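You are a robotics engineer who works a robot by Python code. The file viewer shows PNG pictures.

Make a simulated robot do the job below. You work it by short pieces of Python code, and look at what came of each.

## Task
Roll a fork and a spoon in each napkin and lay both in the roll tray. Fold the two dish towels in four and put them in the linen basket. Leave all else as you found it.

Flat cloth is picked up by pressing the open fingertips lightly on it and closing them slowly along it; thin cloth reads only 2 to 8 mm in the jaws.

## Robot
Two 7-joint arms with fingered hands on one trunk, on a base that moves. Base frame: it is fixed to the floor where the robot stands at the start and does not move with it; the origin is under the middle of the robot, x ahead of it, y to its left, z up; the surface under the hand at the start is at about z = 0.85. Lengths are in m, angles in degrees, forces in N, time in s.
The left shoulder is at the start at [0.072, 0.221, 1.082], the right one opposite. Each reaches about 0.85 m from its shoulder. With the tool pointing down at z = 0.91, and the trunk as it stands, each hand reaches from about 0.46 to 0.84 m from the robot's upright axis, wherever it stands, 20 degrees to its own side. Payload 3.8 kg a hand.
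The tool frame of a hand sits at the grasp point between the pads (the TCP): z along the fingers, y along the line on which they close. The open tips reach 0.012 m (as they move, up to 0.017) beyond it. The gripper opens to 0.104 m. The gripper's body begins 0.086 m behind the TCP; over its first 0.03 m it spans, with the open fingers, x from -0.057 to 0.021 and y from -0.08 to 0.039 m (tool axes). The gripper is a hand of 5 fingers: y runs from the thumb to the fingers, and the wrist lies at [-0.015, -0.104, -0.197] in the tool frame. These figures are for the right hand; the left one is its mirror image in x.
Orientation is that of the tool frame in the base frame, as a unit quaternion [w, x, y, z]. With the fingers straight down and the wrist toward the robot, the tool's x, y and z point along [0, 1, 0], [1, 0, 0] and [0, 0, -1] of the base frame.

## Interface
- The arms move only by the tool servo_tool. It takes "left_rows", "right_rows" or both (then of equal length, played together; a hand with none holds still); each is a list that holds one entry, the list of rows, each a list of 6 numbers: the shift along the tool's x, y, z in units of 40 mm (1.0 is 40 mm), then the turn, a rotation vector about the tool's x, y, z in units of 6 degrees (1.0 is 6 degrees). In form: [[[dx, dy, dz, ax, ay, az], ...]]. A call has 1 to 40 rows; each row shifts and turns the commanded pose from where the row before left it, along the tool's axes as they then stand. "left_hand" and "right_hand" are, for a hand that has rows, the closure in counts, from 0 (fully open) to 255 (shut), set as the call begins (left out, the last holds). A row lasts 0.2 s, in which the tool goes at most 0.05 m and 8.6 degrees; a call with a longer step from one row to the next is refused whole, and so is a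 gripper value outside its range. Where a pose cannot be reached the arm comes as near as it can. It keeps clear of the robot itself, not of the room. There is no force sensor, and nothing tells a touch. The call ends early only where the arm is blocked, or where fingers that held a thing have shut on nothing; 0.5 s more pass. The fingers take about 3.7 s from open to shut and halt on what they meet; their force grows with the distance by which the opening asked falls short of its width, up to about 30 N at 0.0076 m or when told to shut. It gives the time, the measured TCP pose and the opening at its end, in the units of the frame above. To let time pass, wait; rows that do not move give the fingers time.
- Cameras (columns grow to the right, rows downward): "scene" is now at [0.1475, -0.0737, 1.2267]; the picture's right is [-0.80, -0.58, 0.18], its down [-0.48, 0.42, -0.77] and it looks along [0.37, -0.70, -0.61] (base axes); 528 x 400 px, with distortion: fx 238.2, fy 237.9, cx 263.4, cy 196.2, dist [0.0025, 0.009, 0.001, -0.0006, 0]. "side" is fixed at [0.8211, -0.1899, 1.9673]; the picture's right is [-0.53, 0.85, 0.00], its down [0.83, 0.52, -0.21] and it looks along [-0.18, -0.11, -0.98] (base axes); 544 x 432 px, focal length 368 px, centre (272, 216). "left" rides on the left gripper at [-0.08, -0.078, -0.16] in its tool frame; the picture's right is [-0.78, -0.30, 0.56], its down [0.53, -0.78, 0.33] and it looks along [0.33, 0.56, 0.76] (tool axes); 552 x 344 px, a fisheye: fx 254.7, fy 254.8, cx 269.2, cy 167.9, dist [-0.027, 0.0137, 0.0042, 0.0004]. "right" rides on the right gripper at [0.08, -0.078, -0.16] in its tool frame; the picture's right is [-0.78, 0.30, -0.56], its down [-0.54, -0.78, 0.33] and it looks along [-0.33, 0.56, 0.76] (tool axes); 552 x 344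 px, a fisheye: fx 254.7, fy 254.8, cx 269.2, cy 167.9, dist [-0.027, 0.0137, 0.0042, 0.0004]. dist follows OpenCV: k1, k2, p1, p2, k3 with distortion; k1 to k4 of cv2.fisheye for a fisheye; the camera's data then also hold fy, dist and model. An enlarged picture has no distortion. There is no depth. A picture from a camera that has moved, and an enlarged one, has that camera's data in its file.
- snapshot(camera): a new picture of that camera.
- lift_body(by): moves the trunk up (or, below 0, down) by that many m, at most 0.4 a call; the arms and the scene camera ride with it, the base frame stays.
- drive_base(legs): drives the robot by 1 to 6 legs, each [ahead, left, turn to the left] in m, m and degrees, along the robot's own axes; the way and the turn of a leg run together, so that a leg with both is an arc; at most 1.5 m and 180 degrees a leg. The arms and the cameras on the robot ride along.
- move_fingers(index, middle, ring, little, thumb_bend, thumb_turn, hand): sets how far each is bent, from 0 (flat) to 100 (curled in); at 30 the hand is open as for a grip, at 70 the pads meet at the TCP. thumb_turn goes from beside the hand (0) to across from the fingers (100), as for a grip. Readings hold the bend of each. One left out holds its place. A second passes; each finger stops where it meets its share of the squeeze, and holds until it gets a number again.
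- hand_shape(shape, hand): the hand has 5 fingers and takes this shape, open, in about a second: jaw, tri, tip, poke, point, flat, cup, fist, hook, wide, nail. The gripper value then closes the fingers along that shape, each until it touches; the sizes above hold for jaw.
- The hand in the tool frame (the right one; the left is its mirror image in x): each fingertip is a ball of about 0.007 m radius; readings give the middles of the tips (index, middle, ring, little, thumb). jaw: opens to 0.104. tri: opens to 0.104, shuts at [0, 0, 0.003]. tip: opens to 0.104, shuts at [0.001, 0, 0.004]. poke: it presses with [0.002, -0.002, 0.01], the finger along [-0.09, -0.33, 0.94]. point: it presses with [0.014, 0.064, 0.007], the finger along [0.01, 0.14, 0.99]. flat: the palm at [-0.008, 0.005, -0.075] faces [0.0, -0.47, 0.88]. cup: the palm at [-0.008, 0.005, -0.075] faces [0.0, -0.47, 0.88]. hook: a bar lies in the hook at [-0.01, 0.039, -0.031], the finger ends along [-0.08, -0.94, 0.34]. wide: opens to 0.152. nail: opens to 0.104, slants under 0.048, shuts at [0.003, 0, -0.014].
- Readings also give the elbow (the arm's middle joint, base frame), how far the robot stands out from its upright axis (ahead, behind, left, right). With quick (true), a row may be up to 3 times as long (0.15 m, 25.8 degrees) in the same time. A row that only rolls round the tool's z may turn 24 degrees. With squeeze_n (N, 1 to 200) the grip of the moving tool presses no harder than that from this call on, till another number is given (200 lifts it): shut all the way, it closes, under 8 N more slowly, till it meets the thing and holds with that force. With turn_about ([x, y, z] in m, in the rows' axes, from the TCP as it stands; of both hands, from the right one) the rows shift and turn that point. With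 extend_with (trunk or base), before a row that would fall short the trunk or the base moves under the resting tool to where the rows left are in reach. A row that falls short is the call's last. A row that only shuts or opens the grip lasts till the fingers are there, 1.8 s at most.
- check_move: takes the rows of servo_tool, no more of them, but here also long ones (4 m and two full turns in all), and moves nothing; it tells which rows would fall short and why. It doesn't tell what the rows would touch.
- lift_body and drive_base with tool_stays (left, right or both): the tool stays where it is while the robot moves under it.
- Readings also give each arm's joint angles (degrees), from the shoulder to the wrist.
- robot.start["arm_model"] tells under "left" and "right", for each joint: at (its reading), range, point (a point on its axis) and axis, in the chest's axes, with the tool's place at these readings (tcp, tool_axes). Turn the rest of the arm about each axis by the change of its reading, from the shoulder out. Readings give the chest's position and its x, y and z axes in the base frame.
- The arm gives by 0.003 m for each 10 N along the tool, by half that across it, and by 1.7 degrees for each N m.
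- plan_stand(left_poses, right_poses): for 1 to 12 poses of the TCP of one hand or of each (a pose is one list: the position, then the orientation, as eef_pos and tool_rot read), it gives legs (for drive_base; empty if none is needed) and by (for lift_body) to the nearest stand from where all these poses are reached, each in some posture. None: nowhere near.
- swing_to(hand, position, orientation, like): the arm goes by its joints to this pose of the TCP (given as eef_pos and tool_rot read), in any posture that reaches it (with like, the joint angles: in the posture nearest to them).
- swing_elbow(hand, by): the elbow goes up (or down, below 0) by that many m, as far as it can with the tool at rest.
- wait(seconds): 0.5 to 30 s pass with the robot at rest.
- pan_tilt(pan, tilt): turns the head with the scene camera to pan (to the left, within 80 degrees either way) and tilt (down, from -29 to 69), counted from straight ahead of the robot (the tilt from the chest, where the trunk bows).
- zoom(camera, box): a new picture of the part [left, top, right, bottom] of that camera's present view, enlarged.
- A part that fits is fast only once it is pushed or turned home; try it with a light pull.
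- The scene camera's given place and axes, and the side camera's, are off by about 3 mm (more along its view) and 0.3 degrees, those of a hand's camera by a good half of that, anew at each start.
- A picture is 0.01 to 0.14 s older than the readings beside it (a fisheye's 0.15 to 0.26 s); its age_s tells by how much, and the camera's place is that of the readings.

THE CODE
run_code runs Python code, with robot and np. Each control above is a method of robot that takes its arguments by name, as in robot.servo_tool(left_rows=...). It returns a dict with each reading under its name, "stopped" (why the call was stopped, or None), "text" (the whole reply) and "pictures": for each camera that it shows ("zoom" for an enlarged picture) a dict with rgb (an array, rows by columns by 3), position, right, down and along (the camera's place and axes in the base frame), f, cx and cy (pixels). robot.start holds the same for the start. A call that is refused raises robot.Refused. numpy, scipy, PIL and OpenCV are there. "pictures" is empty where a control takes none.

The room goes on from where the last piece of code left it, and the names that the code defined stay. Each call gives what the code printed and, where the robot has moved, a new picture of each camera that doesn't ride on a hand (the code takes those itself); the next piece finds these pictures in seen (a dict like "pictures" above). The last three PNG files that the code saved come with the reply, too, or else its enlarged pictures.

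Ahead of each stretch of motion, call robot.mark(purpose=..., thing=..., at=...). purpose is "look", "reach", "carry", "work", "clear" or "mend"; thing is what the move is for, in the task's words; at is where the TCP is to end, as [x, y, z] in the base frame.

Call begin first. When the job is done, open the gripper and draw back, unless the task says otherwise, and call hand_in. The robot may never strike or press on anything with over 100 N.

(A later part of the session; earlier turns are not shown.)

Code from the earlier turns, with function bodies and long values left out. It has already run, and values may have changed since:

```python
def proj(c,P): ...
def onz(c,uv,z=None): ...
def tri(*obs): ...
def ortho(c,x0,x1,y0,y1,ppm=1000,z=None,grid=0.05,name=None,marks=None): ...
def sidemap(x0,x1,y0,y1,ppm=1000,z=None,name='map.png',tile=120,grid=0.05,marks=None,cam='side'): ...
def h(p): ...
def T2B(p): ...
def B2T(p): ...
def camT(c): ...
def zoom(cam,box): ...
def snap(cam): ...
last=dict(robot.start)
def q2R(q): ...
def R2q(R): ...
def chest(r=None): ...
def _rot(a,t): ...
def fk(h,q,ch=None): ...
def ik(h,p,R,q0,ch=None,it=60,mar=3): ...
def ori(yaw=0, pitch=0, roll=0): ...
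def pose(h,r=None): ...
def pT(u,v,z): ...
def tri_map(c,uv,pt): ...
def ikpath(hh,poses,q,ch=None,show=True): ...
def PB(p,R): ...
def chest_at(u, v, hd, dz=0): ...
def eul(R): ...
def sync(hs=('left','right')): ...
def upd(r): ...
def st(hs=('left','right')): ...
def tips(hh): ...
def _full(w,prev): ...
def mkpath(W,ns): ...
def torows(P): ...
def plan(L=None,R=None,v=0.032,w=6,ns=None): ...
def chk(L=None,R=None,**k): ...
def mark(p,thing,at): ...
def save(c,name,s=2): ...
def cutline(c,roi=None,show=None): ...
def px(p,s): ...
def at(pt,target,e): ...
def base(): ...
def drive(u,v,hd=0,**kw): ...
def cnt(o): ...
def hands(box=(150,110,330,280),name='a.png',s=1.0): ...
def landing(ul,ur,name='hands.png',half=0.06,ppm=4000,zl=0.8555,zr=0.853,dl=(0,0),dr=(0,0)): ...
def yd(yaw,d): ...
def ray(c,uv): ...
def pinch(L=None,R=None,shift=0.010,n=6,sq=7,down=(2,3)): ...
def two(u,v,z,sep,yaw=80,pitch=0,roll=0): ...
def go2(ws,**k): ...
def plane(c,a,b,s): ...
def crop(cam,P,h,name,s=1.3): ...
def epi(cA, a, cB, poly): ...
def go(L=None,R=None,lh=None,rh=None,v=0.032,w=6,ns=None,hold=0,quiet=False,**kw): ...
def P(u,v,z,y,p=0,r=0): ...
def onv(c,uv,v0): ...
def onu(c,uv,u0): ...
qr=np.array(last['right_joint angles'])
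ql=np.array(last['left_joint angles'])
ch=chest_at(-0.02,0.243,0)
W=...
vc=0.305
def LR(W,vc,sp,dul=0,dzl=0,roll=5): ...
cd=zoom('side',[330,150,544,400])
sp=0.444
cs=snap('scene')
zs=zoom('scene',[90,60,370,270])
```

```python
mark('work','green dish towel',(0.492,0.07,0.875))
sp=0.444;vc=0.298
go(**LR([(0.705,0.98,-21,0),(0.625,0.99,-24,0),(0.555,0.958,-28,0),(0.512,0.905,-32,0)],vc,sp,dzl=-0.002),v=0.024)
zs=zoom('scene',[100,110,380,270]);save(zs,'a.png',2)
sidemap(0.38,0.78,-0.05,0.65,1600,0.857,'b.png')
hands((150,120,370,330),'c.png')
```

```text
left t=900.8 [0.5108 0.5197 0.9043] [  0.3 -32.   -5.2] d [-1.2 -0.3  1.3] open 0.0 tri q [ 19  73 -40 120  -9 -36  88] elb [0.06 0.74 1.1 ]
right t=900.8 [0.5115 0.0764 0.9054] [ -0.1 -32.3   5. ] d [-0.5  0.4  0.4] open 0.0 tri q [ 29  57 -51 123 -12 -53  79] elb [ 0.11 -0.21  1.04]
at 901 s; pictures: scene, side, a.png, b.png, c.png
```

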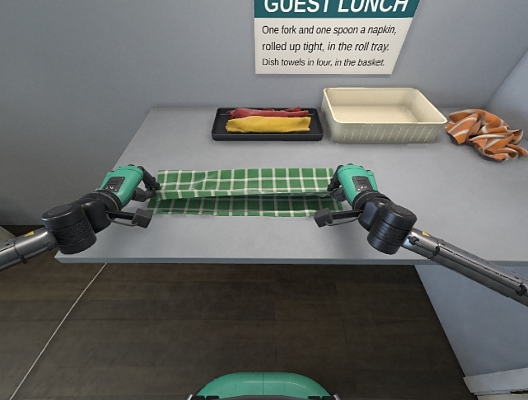

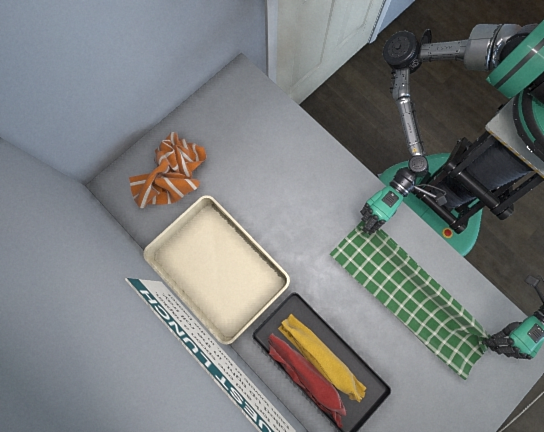

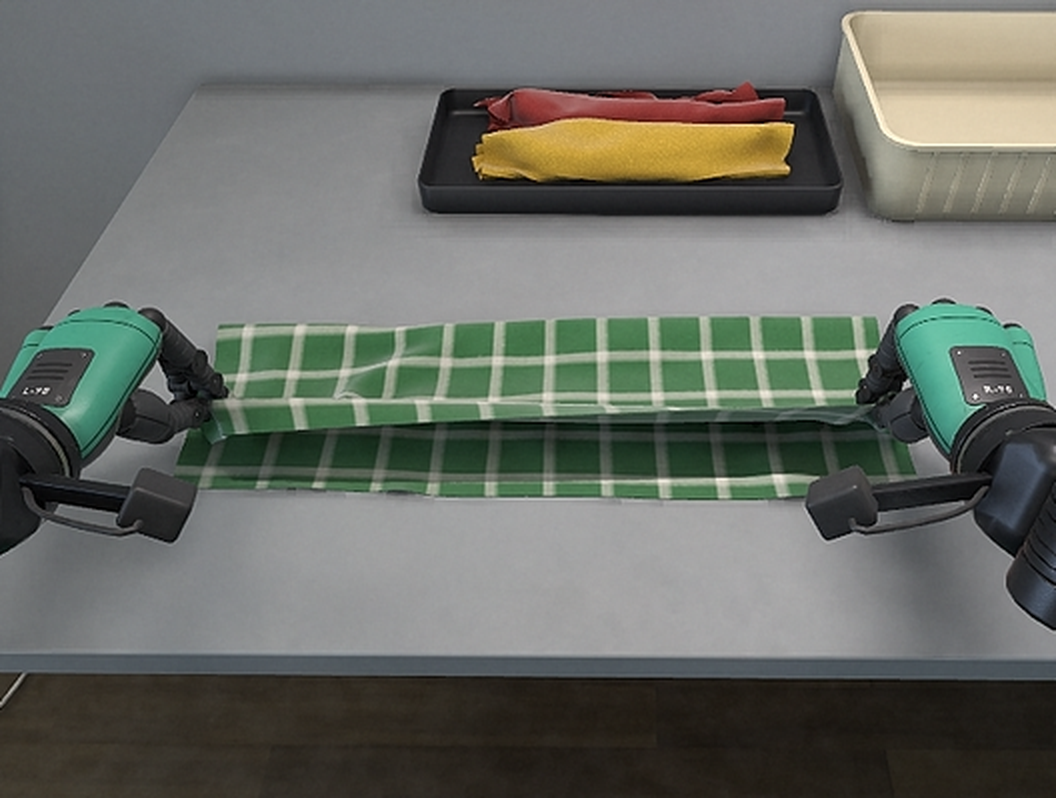

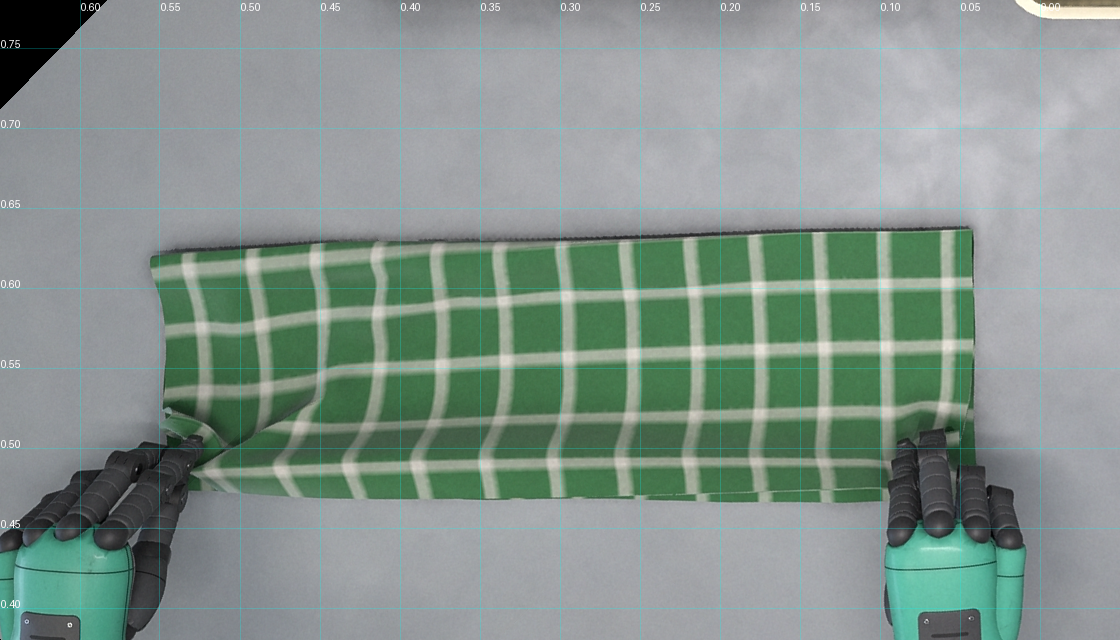

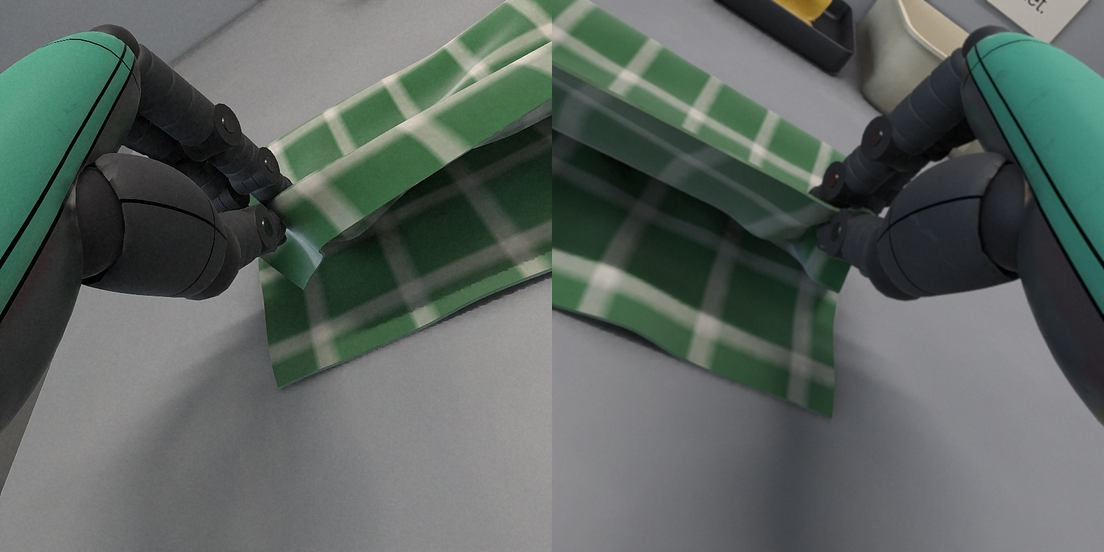

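```python
mark('mend','green dish towel',(0.525,0.518,0.875))
go(L=[[0.575,0.518,0.955,0,-28,-5],[0.65,0.518,0.968,0,-25,-5],[0.585,0.518,0.942,0,-28,-5],[0.538,0.518,0.897,0,-32,-5]],
   R=[[0.555,0.075,0.955,0,-28,5],[0.615,0.075,0.98,0,-25,5],[0.555,0.075,0.952,0,-28,5],[0.506,0.074,0.897,0,-32,5]],ns=[3,4,4,3])
zs=zoom('scene',[100,110,380,270]);save(zs,'a.png',2)
sidemap(0.38,0.78,-0.05,0.65,1600,0.862,'b.png')
```

```text
left t=904.2 [0.5367 0.5177 0.8978] [  0.2 -32.1  -5.3] d [-1.3 -0.3  0.8] open 0.0 tri q [ 22  67 -39 115  -5 -34  80] elb [0.07 0.73 1.07]
right t=904.2 [0.5051 0.0743 0.8978] [ -0.1 -32.1   5. ] d [-0.9  0.3  0.8] open 0.0 tri q [ 28  58 -51 124 -13 -53  80] elb [ 0.1  -0.21  1.04]
at 904 s; pictures: scene, side, a.png, b.png
```

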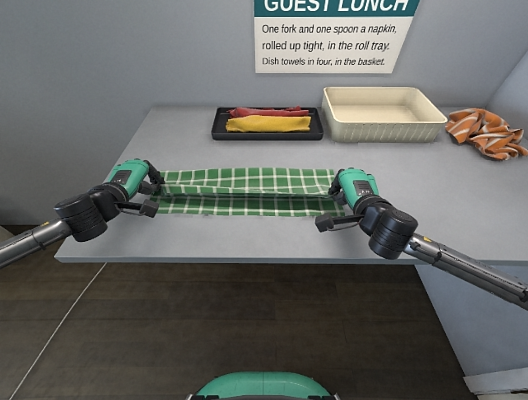

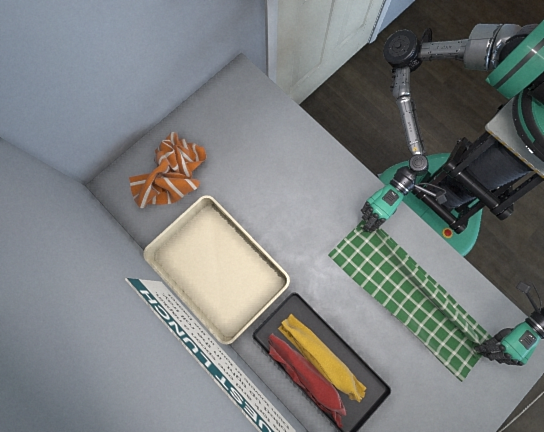

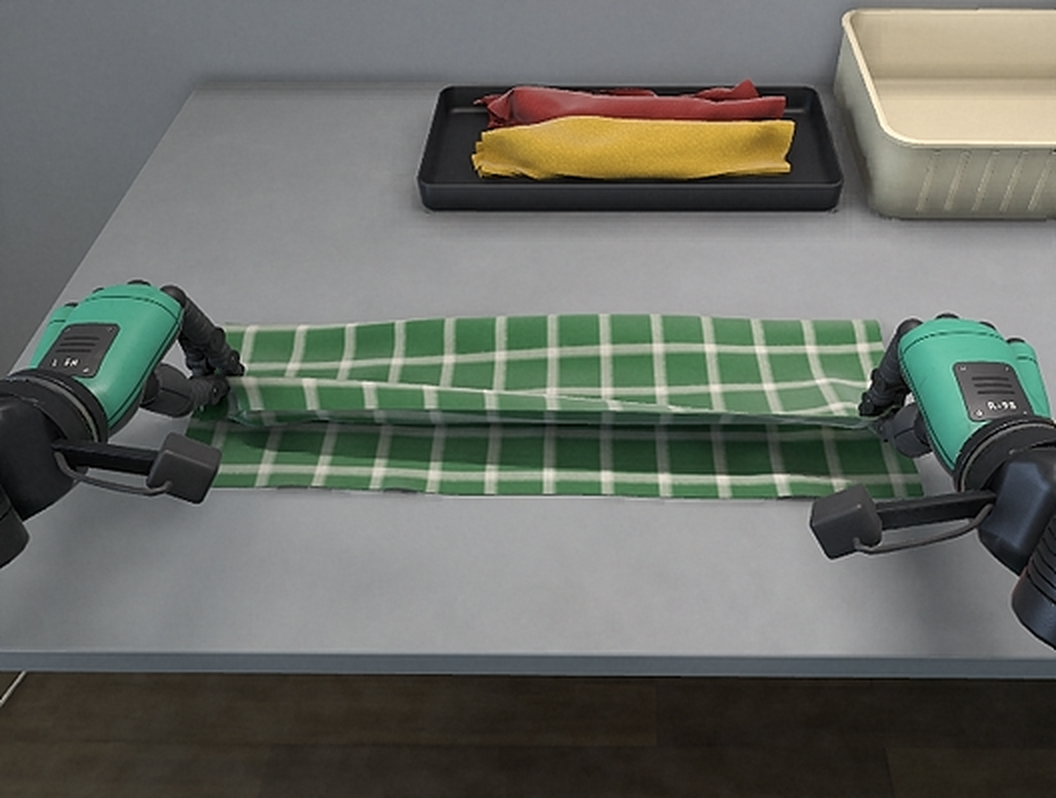

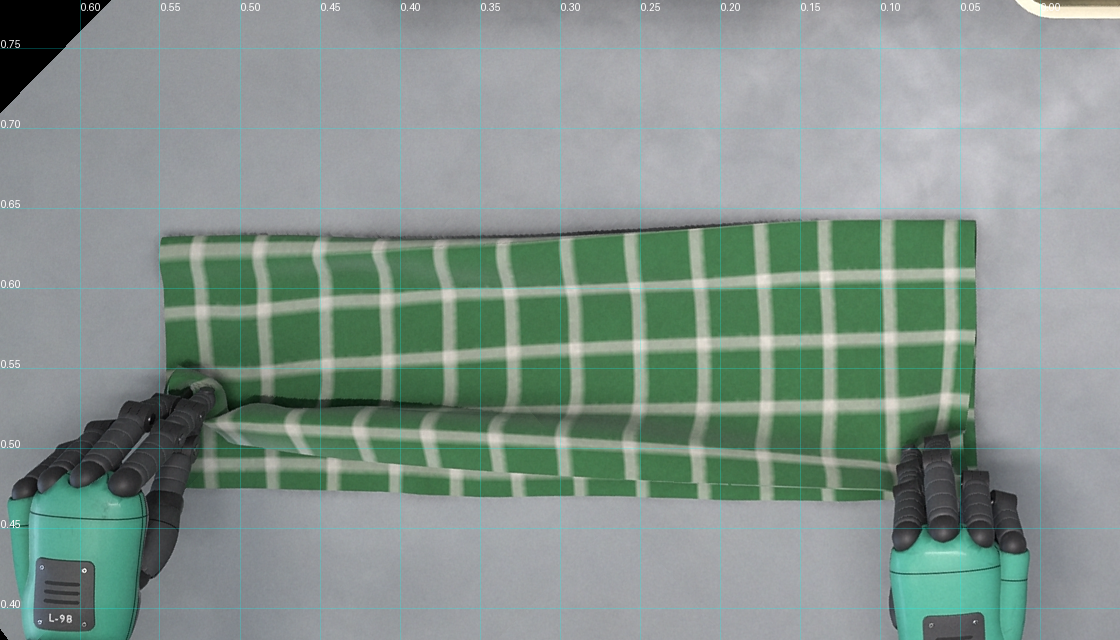

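```python
go(L=[[0.58,0.524,0.962,0,-28,-5],[0.665,0.531,0.992,0,-25,-5],[0.585,0.531,0.966,0,-28,-5],[0.527,0.531,0.905,0,-32,-5]],
   R=[[0.56,0.081,0.962,0,-28,5],[0.645,0.088,1.0,0,-25,5],[0.568,0.088,0.972,0,-28,5],[0.511,0.087,0.908,0,-32,5]],ns=[3,4,4,4])
zs=zoom('scene',[100,110,380,270]);save(zs,'a.png',2)
sidemap(0.38,0.78,-0.05,0.65,1600,0.862,'b.png')
```

```text
left t=907.6 [0.5257 0.5305 0.9061] [  0.1 -31.9  -5.2] d [-1.3 -0.5  1.1] open 0.0 tri q [ 21  72 -40 117  -6 -33  84] elb [0.07 0.74 1.1 ]
right t=907.6 [0.5104 0.0874 0.9086] [  0.2 -32.1   4.9] d [-0.6  0.4  0.6] open 0.0 tri q [ 30  55 -51 124 -11 -55  78] elb [ 0.11 -0.2   1.03]
at 908 s; pictures: scene, side, a.png, b.png
```

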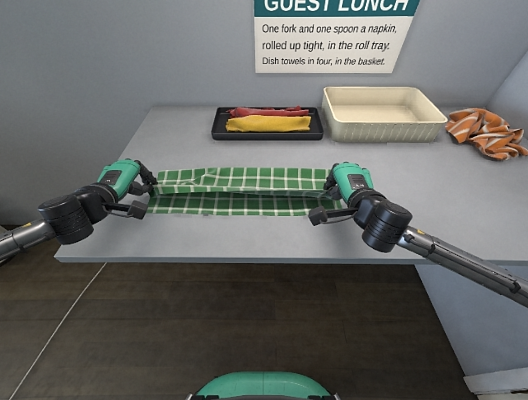

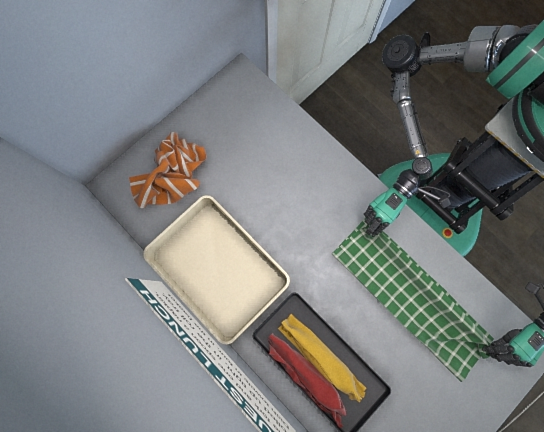

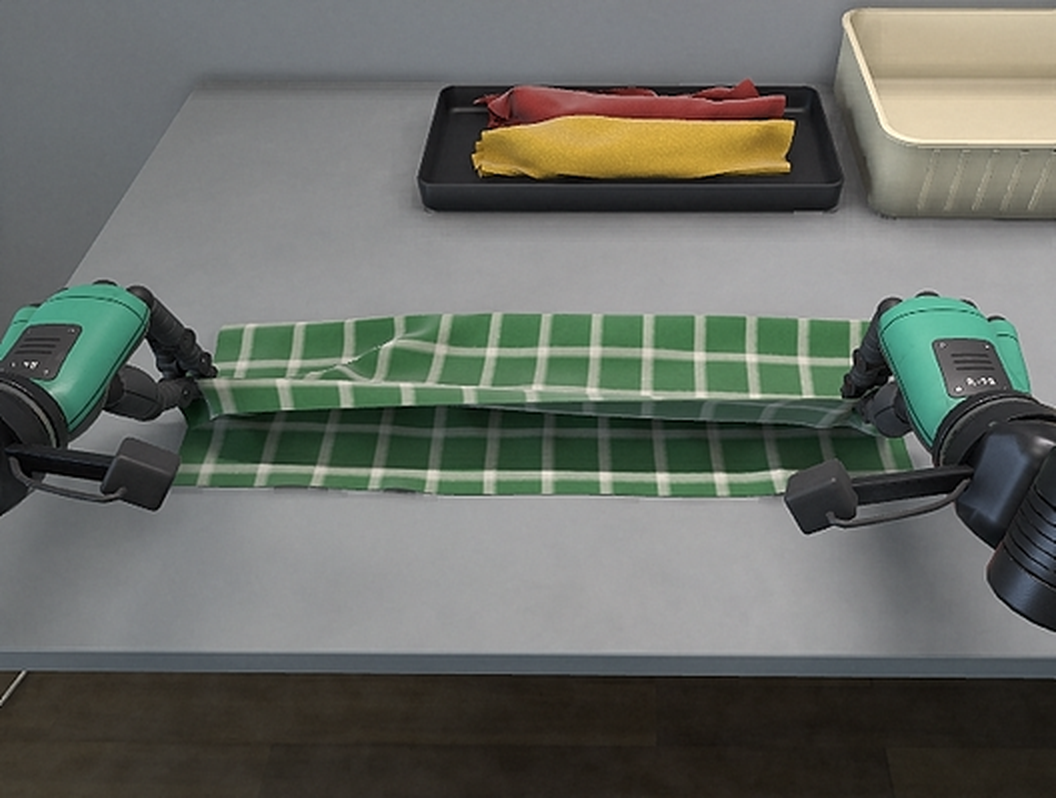

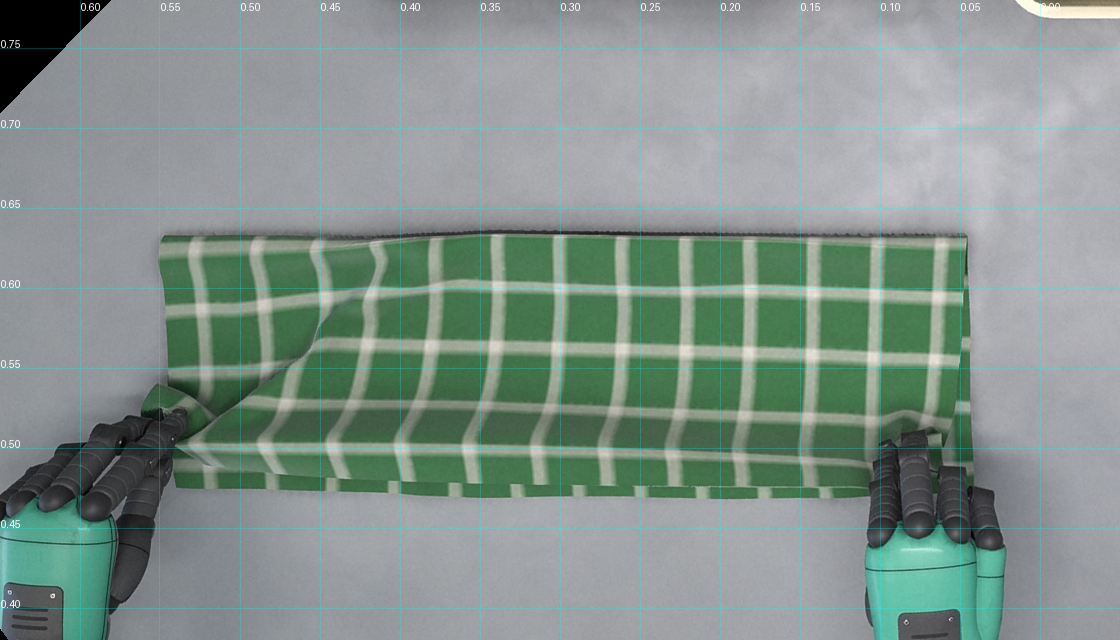

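```python
mark('work','green dish towel',(0.498,0.085,0.88))
go(L=[[0.514,0.528,0.882,0,-32,-5]],R=[[0.499,0.085,0.88,0,-32,5]],ns=[2],quiet=True)
mark('clear','green dish towel',(0.46,0.03,0.96))
go(L=[[0.514,0.528,0.884]],R=[[0.499,0.085,0.882]],lh=cnt(0.022),rh=cnt(0.022),ns=[4],quiet=True)
hands((170,130,350,290),'c.png')
go(L=[[0.482,0.54,0.886,0,-30,-5],[0.47,0.56,0.93,0,-18,0]],R=[[0.467,0.075,0.884,0,-30,5],[0.46,0.04,0.94,0,-18,0]],ns=[3,3])
zs=zoom('scene',[100,110,380,270]);save(zs,'a.png',2)
sidemap(0.38,0.78,-0.05,0.65,1600,0.860,'b.png')
```

```text
left t=912.0 [0.4687 0.5603 0.9307] [  0.  -18.1  -0.1] d [-1.3  0.3  0.7] open 0.0229 tri q [ 20  88 -34 128  24 -42  70] elb [0.05 0.76 1.17]
right t=912.0 [0.46   0.0396 0.9402] [  0.3 -18.4  -0. ] d [-0.  -0.4  0.2] open 0.0235 tri q [ 35  68 -46 134  16 -66  68] elb [ 0.1  -0.24  1.09]
at 912 s; pictures: scene, side, c.png, a.png, b.png
```

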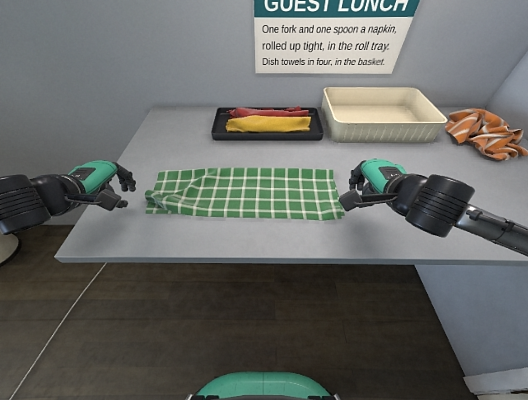

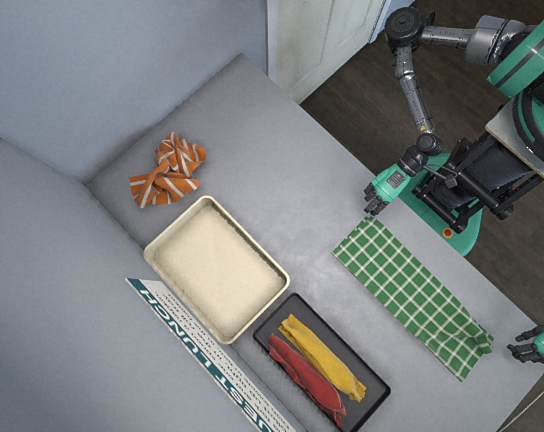

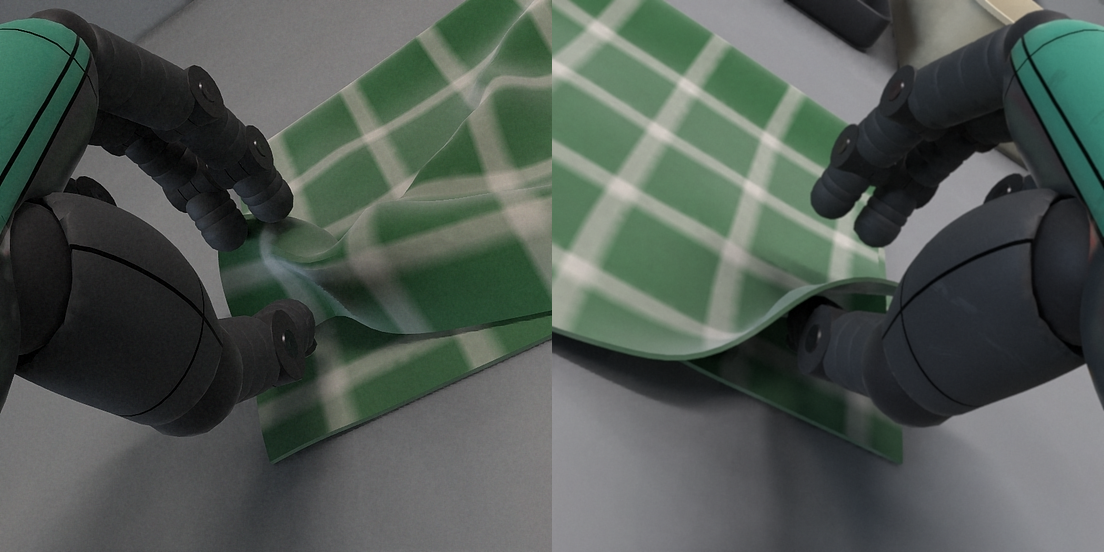

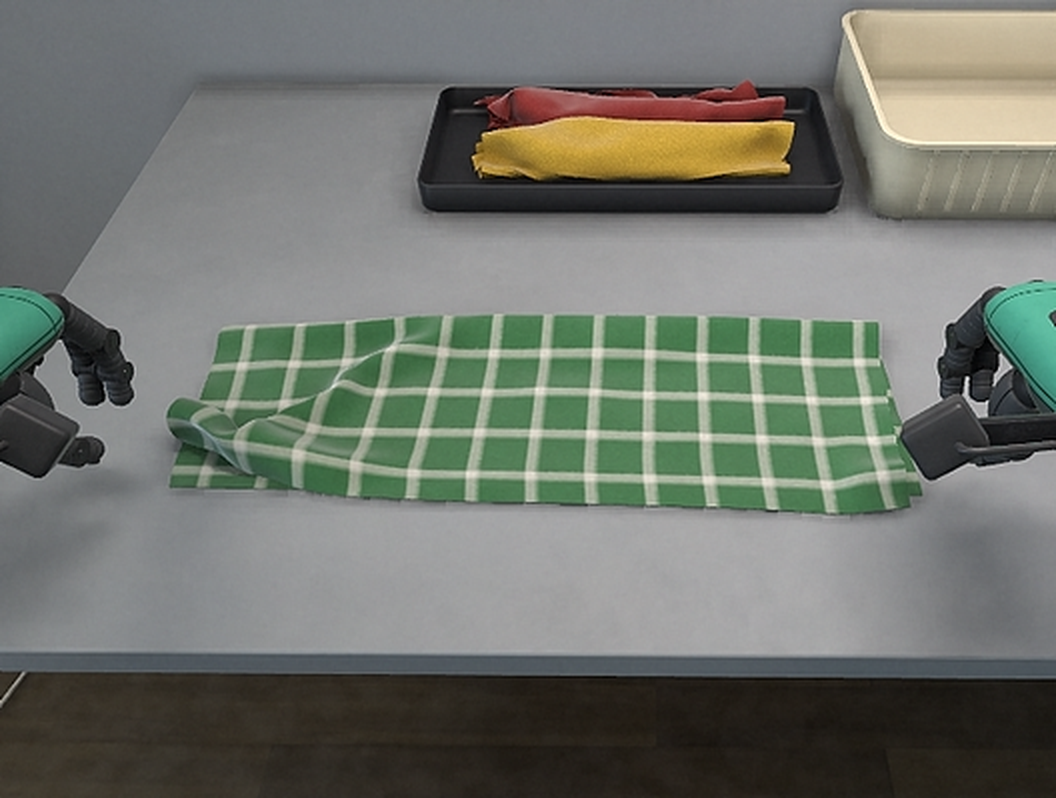

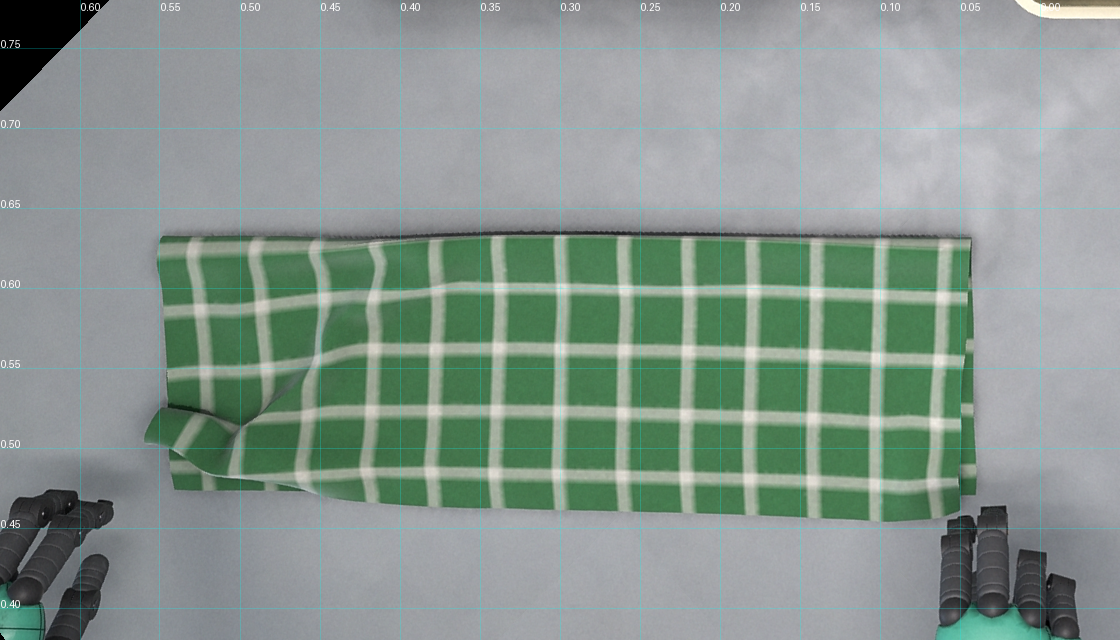

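```python
zs=zoom('scene',[135,170,205,223]);save(zs,'a.png',2)
cl=snap('left');save(cl,'b.png',2)
zl=zoom('left',[310,130,470,290]);save(zl,'c.png',2)
```

```text
at 912 s; pictures: a.png, b.png, c.png
```

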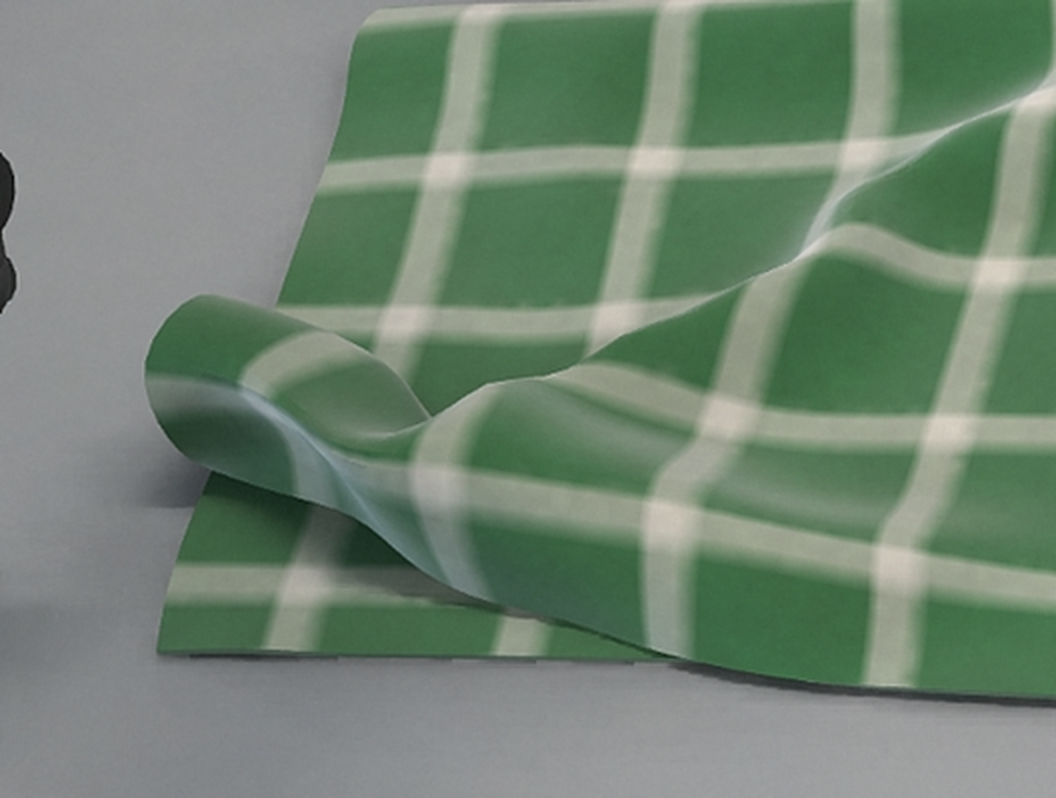

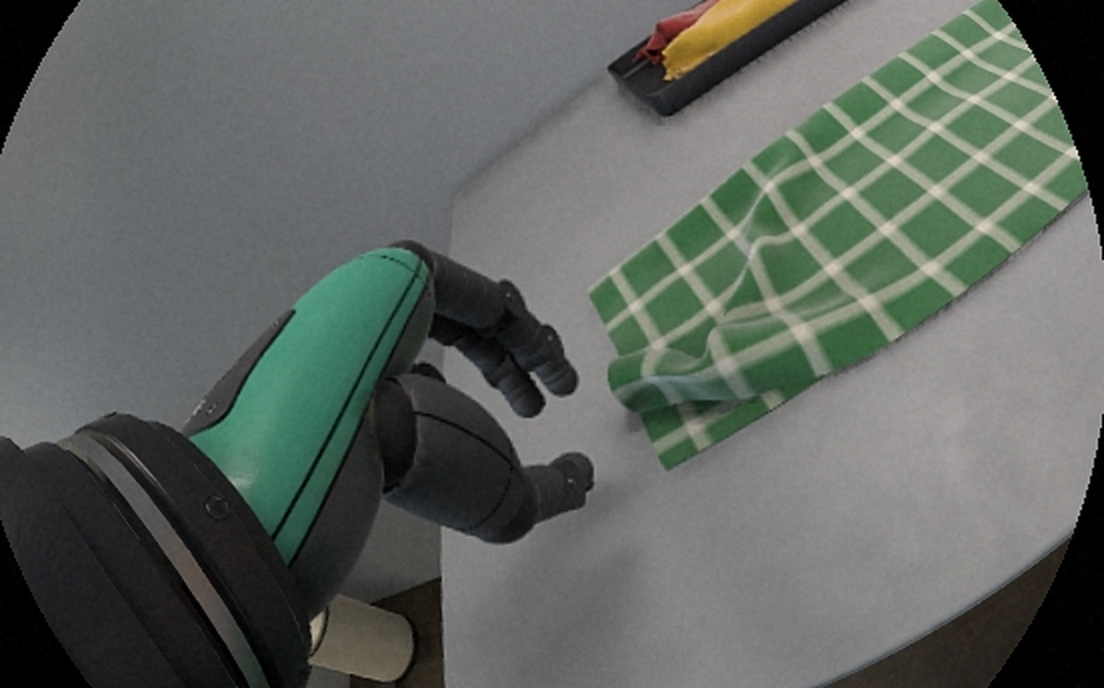

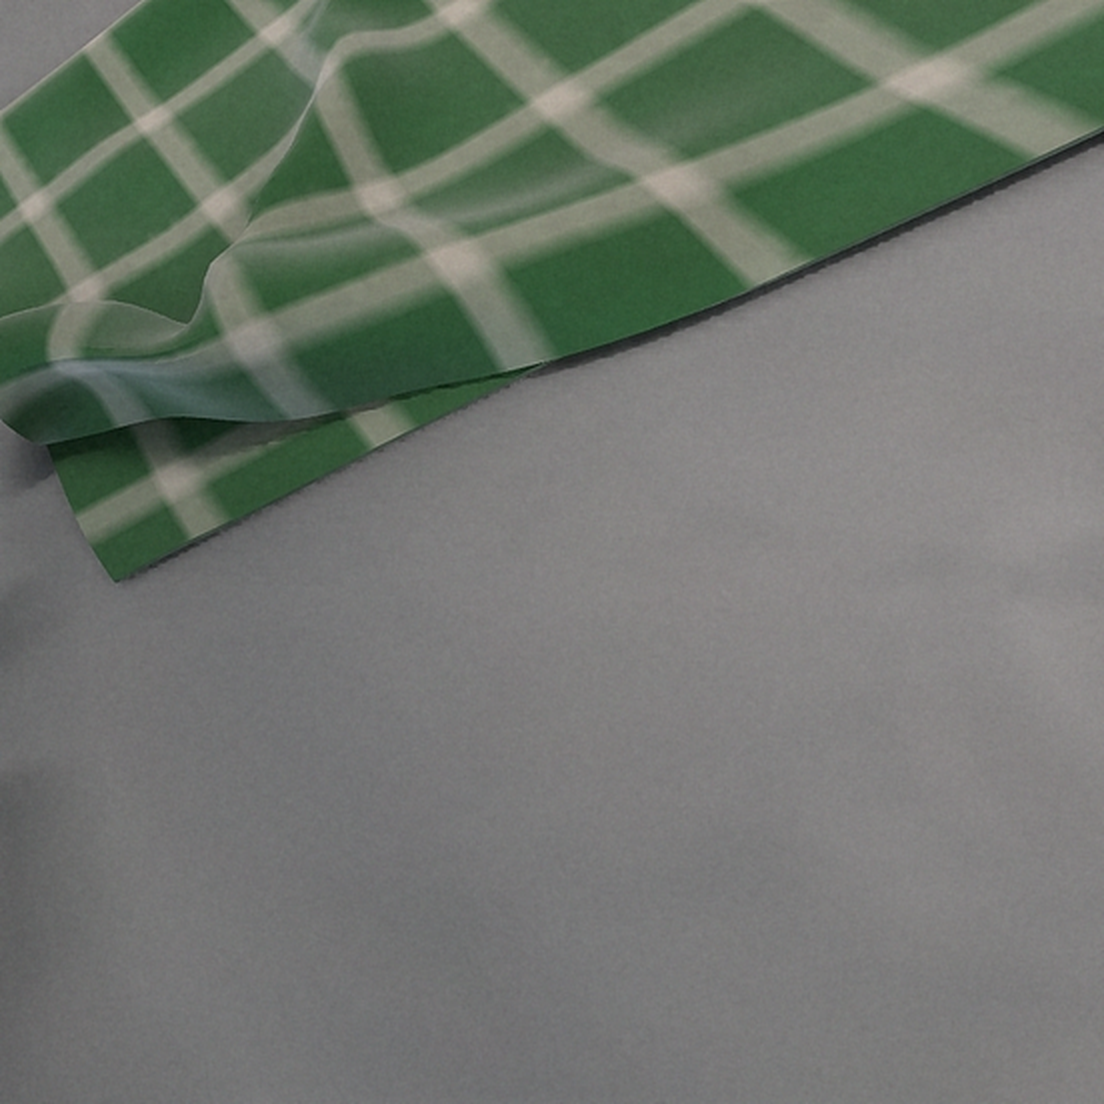

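```python
mark('reach','green dish towel',(0.562,0.528,0.865))
go(L=[[0.53,0.54,0.93,0,-6,0],[0.566,0.528,0.895,0,-0.8,0]],lh=cnt(0.037),ns=[3,3],quiet=True)
go(L=[[0.563,0.528,0.872],[0.563,0.528,0.8648]],ns=[2,2])
z=zoom('left',[200,130,360,290]);save(z,'a.png',1.6)
zs=zoom('scene',[125,155,205,223]);save(zs,'b.png',1.6)
```

```text
left t=914.7 [0.5622 0.528  0.8679] [-0.2 -1.  -0.2] d [-0.8 -0.   3.1] open 0.0372 tri q [ 43  51 -42  95  41 -62  33] elb [0.15 0.68 1.05]
at 915 s; pictures: scene, side, a.png, b.png
```

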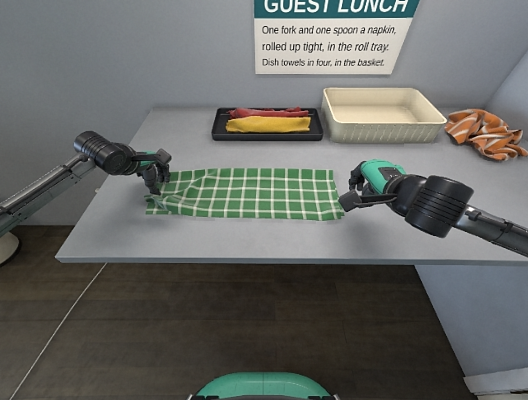

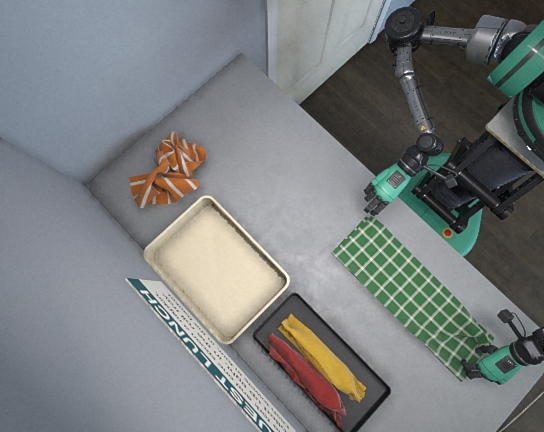

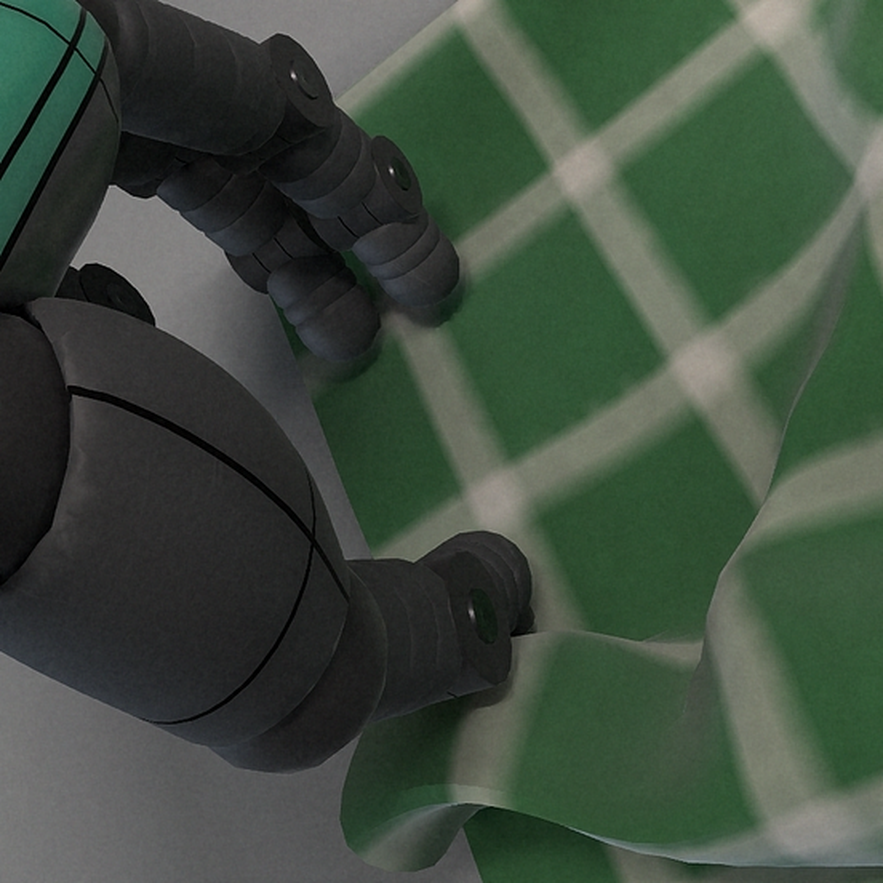

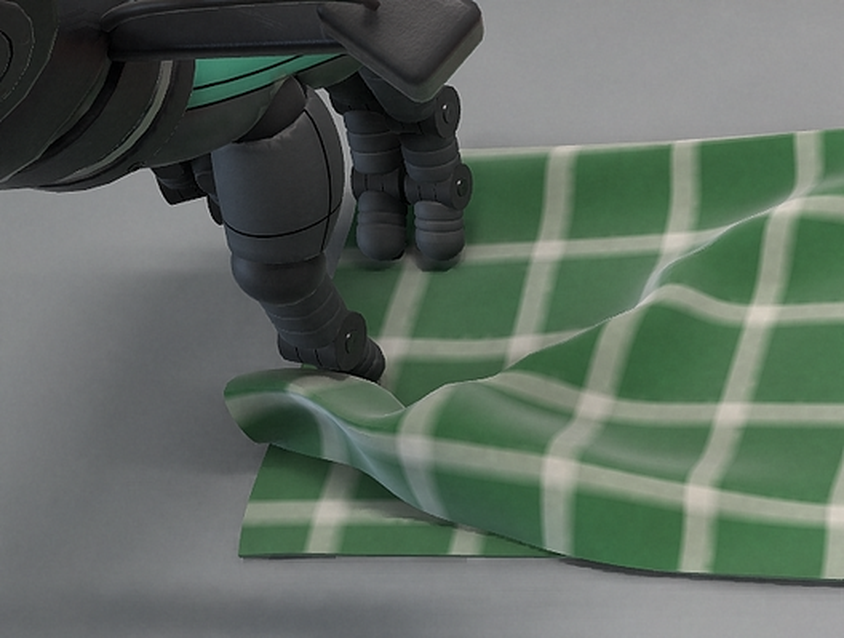

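```python
go(L=[[]],lh=255,squeeze_n=7,ns=[8])
z=zoom('left',[200,130,360,290]);save(z,'a.png',1.6)
zs=zoom('scene',[125,155,205,223]);save(zs,'b.png',1.6)
```

```text
left t=918.5 [0.5617 0.5273 0.8687] [-0.2 -0.9 -0.3] d [-1.3 -0.7  3.9] open 0.0 tri q [ 43  51 -42  95  41 -62  33] elb [0.15 0.68 1.05]
at 919 s; pictures: scene, side, a.png, b.png
```

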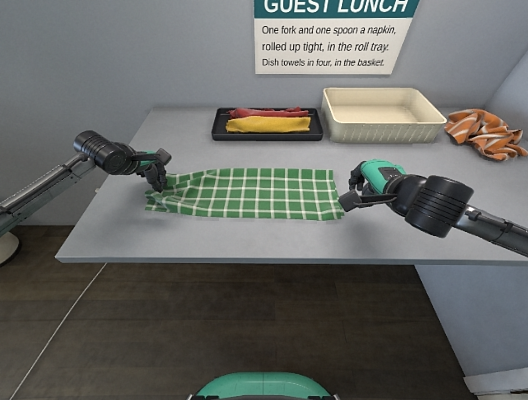

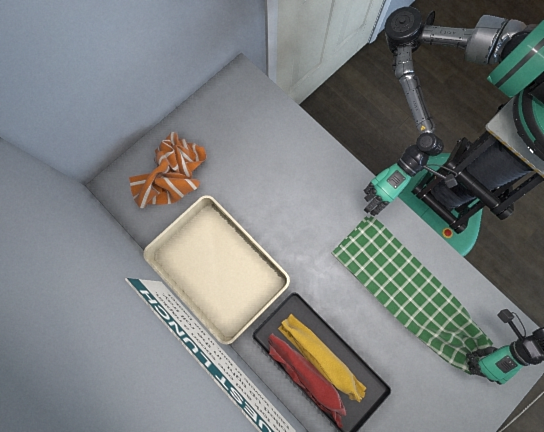

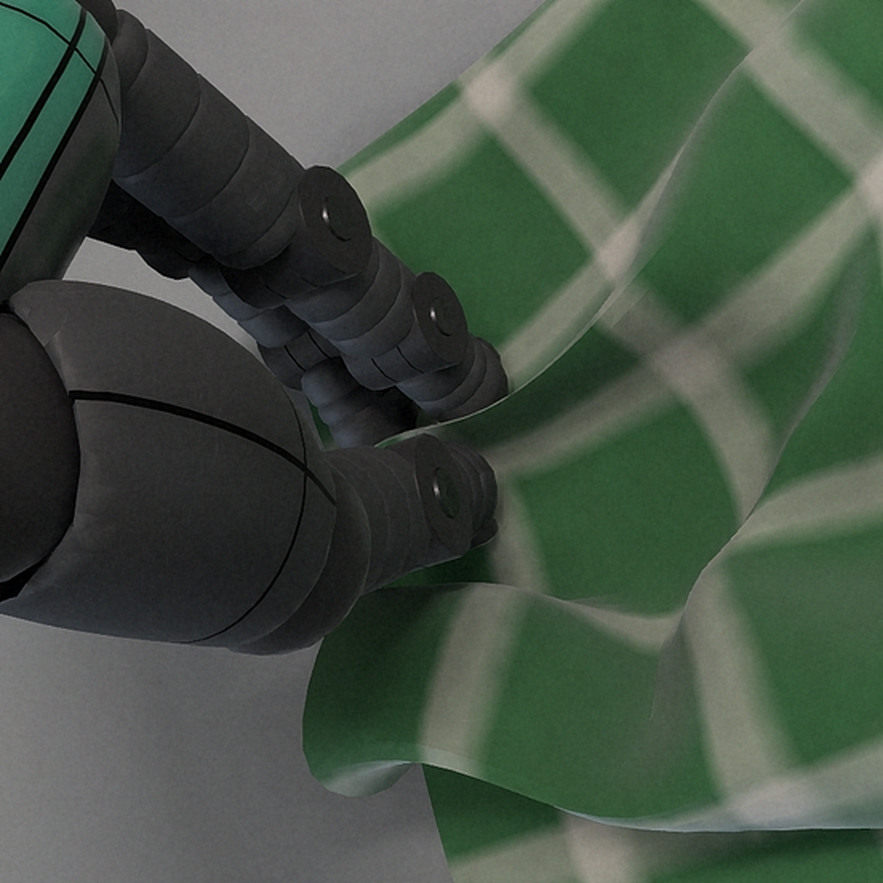

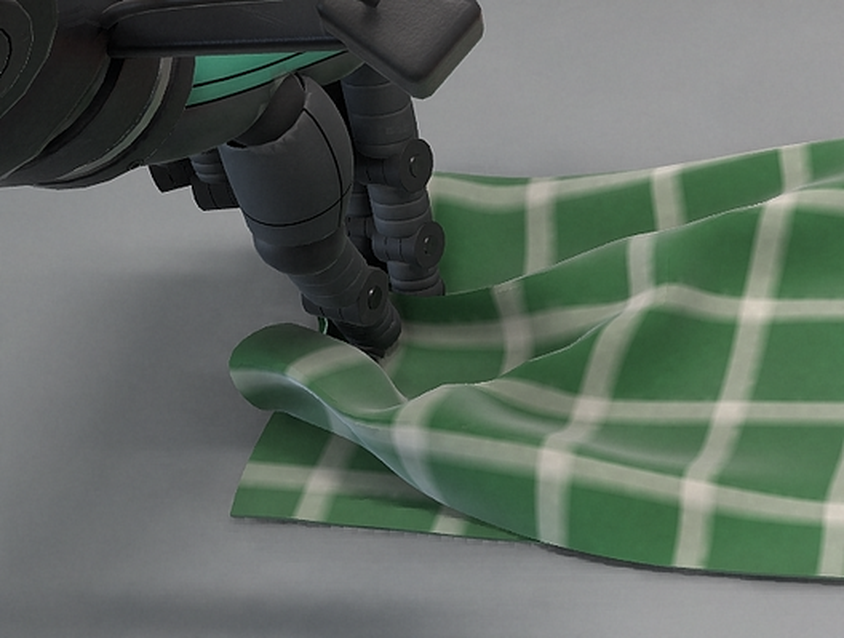

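```python
ch=chest_at(-0.021,0.06,0)
ikpath('left',[P(0.557,0.25,1.01,0,-3,25),P(0.555,0.13,0.97,0,-3,35),P(0.555,0.065,0.885,0,-3,40)],np.array(last['left_joint angles']),ch)
mark('work','green dish towel',(0.555,0.065,0.885))
go(L=[[0.562,0.526,0.885,0,-1,2],[0.561,0.49,0.95,0,-2,12],[0.559,0.425,1.01,0,-3,22]],lh=255,squeeze_n=22,ns=[2,3,4])
cs=snap('scene');zs=zoom('scene',[130,90,330,240]);save(zs,'a.png',2)
cl=snap('left');save(cl,'b.png',2)
```

```text
[0.557 0.25  1.01 ] err 0.0000 worst 0.0000 [  66.   33.  -55.  102.   21. -101.   35.] elbow [0.25 0.42 1.08]
[0.555 0.13  0.97 ] err 0.0000 worst 0.0000 [  70.   11.  -69.   85.   10. -107.   40.] elbow [0.29 0.31 1.08]
[0.555 0.065 0.885] err 0.0000 worst 0.0000 [  67.   -5.  -77.   62.    4. -100.   46.] elbow [0.27 0.23 1.06]
left t=920.7 [0.5577 0.4244 1.0112] [-0.  -3.1 22. ] d [-1.3 -0.6  1.2] open 0.0 tri q [  66   33  -54  102   23 -100   36] elb [0.25 0.61 1.08]
at 921 s; pictures: scene, side, a.png, b.png
```

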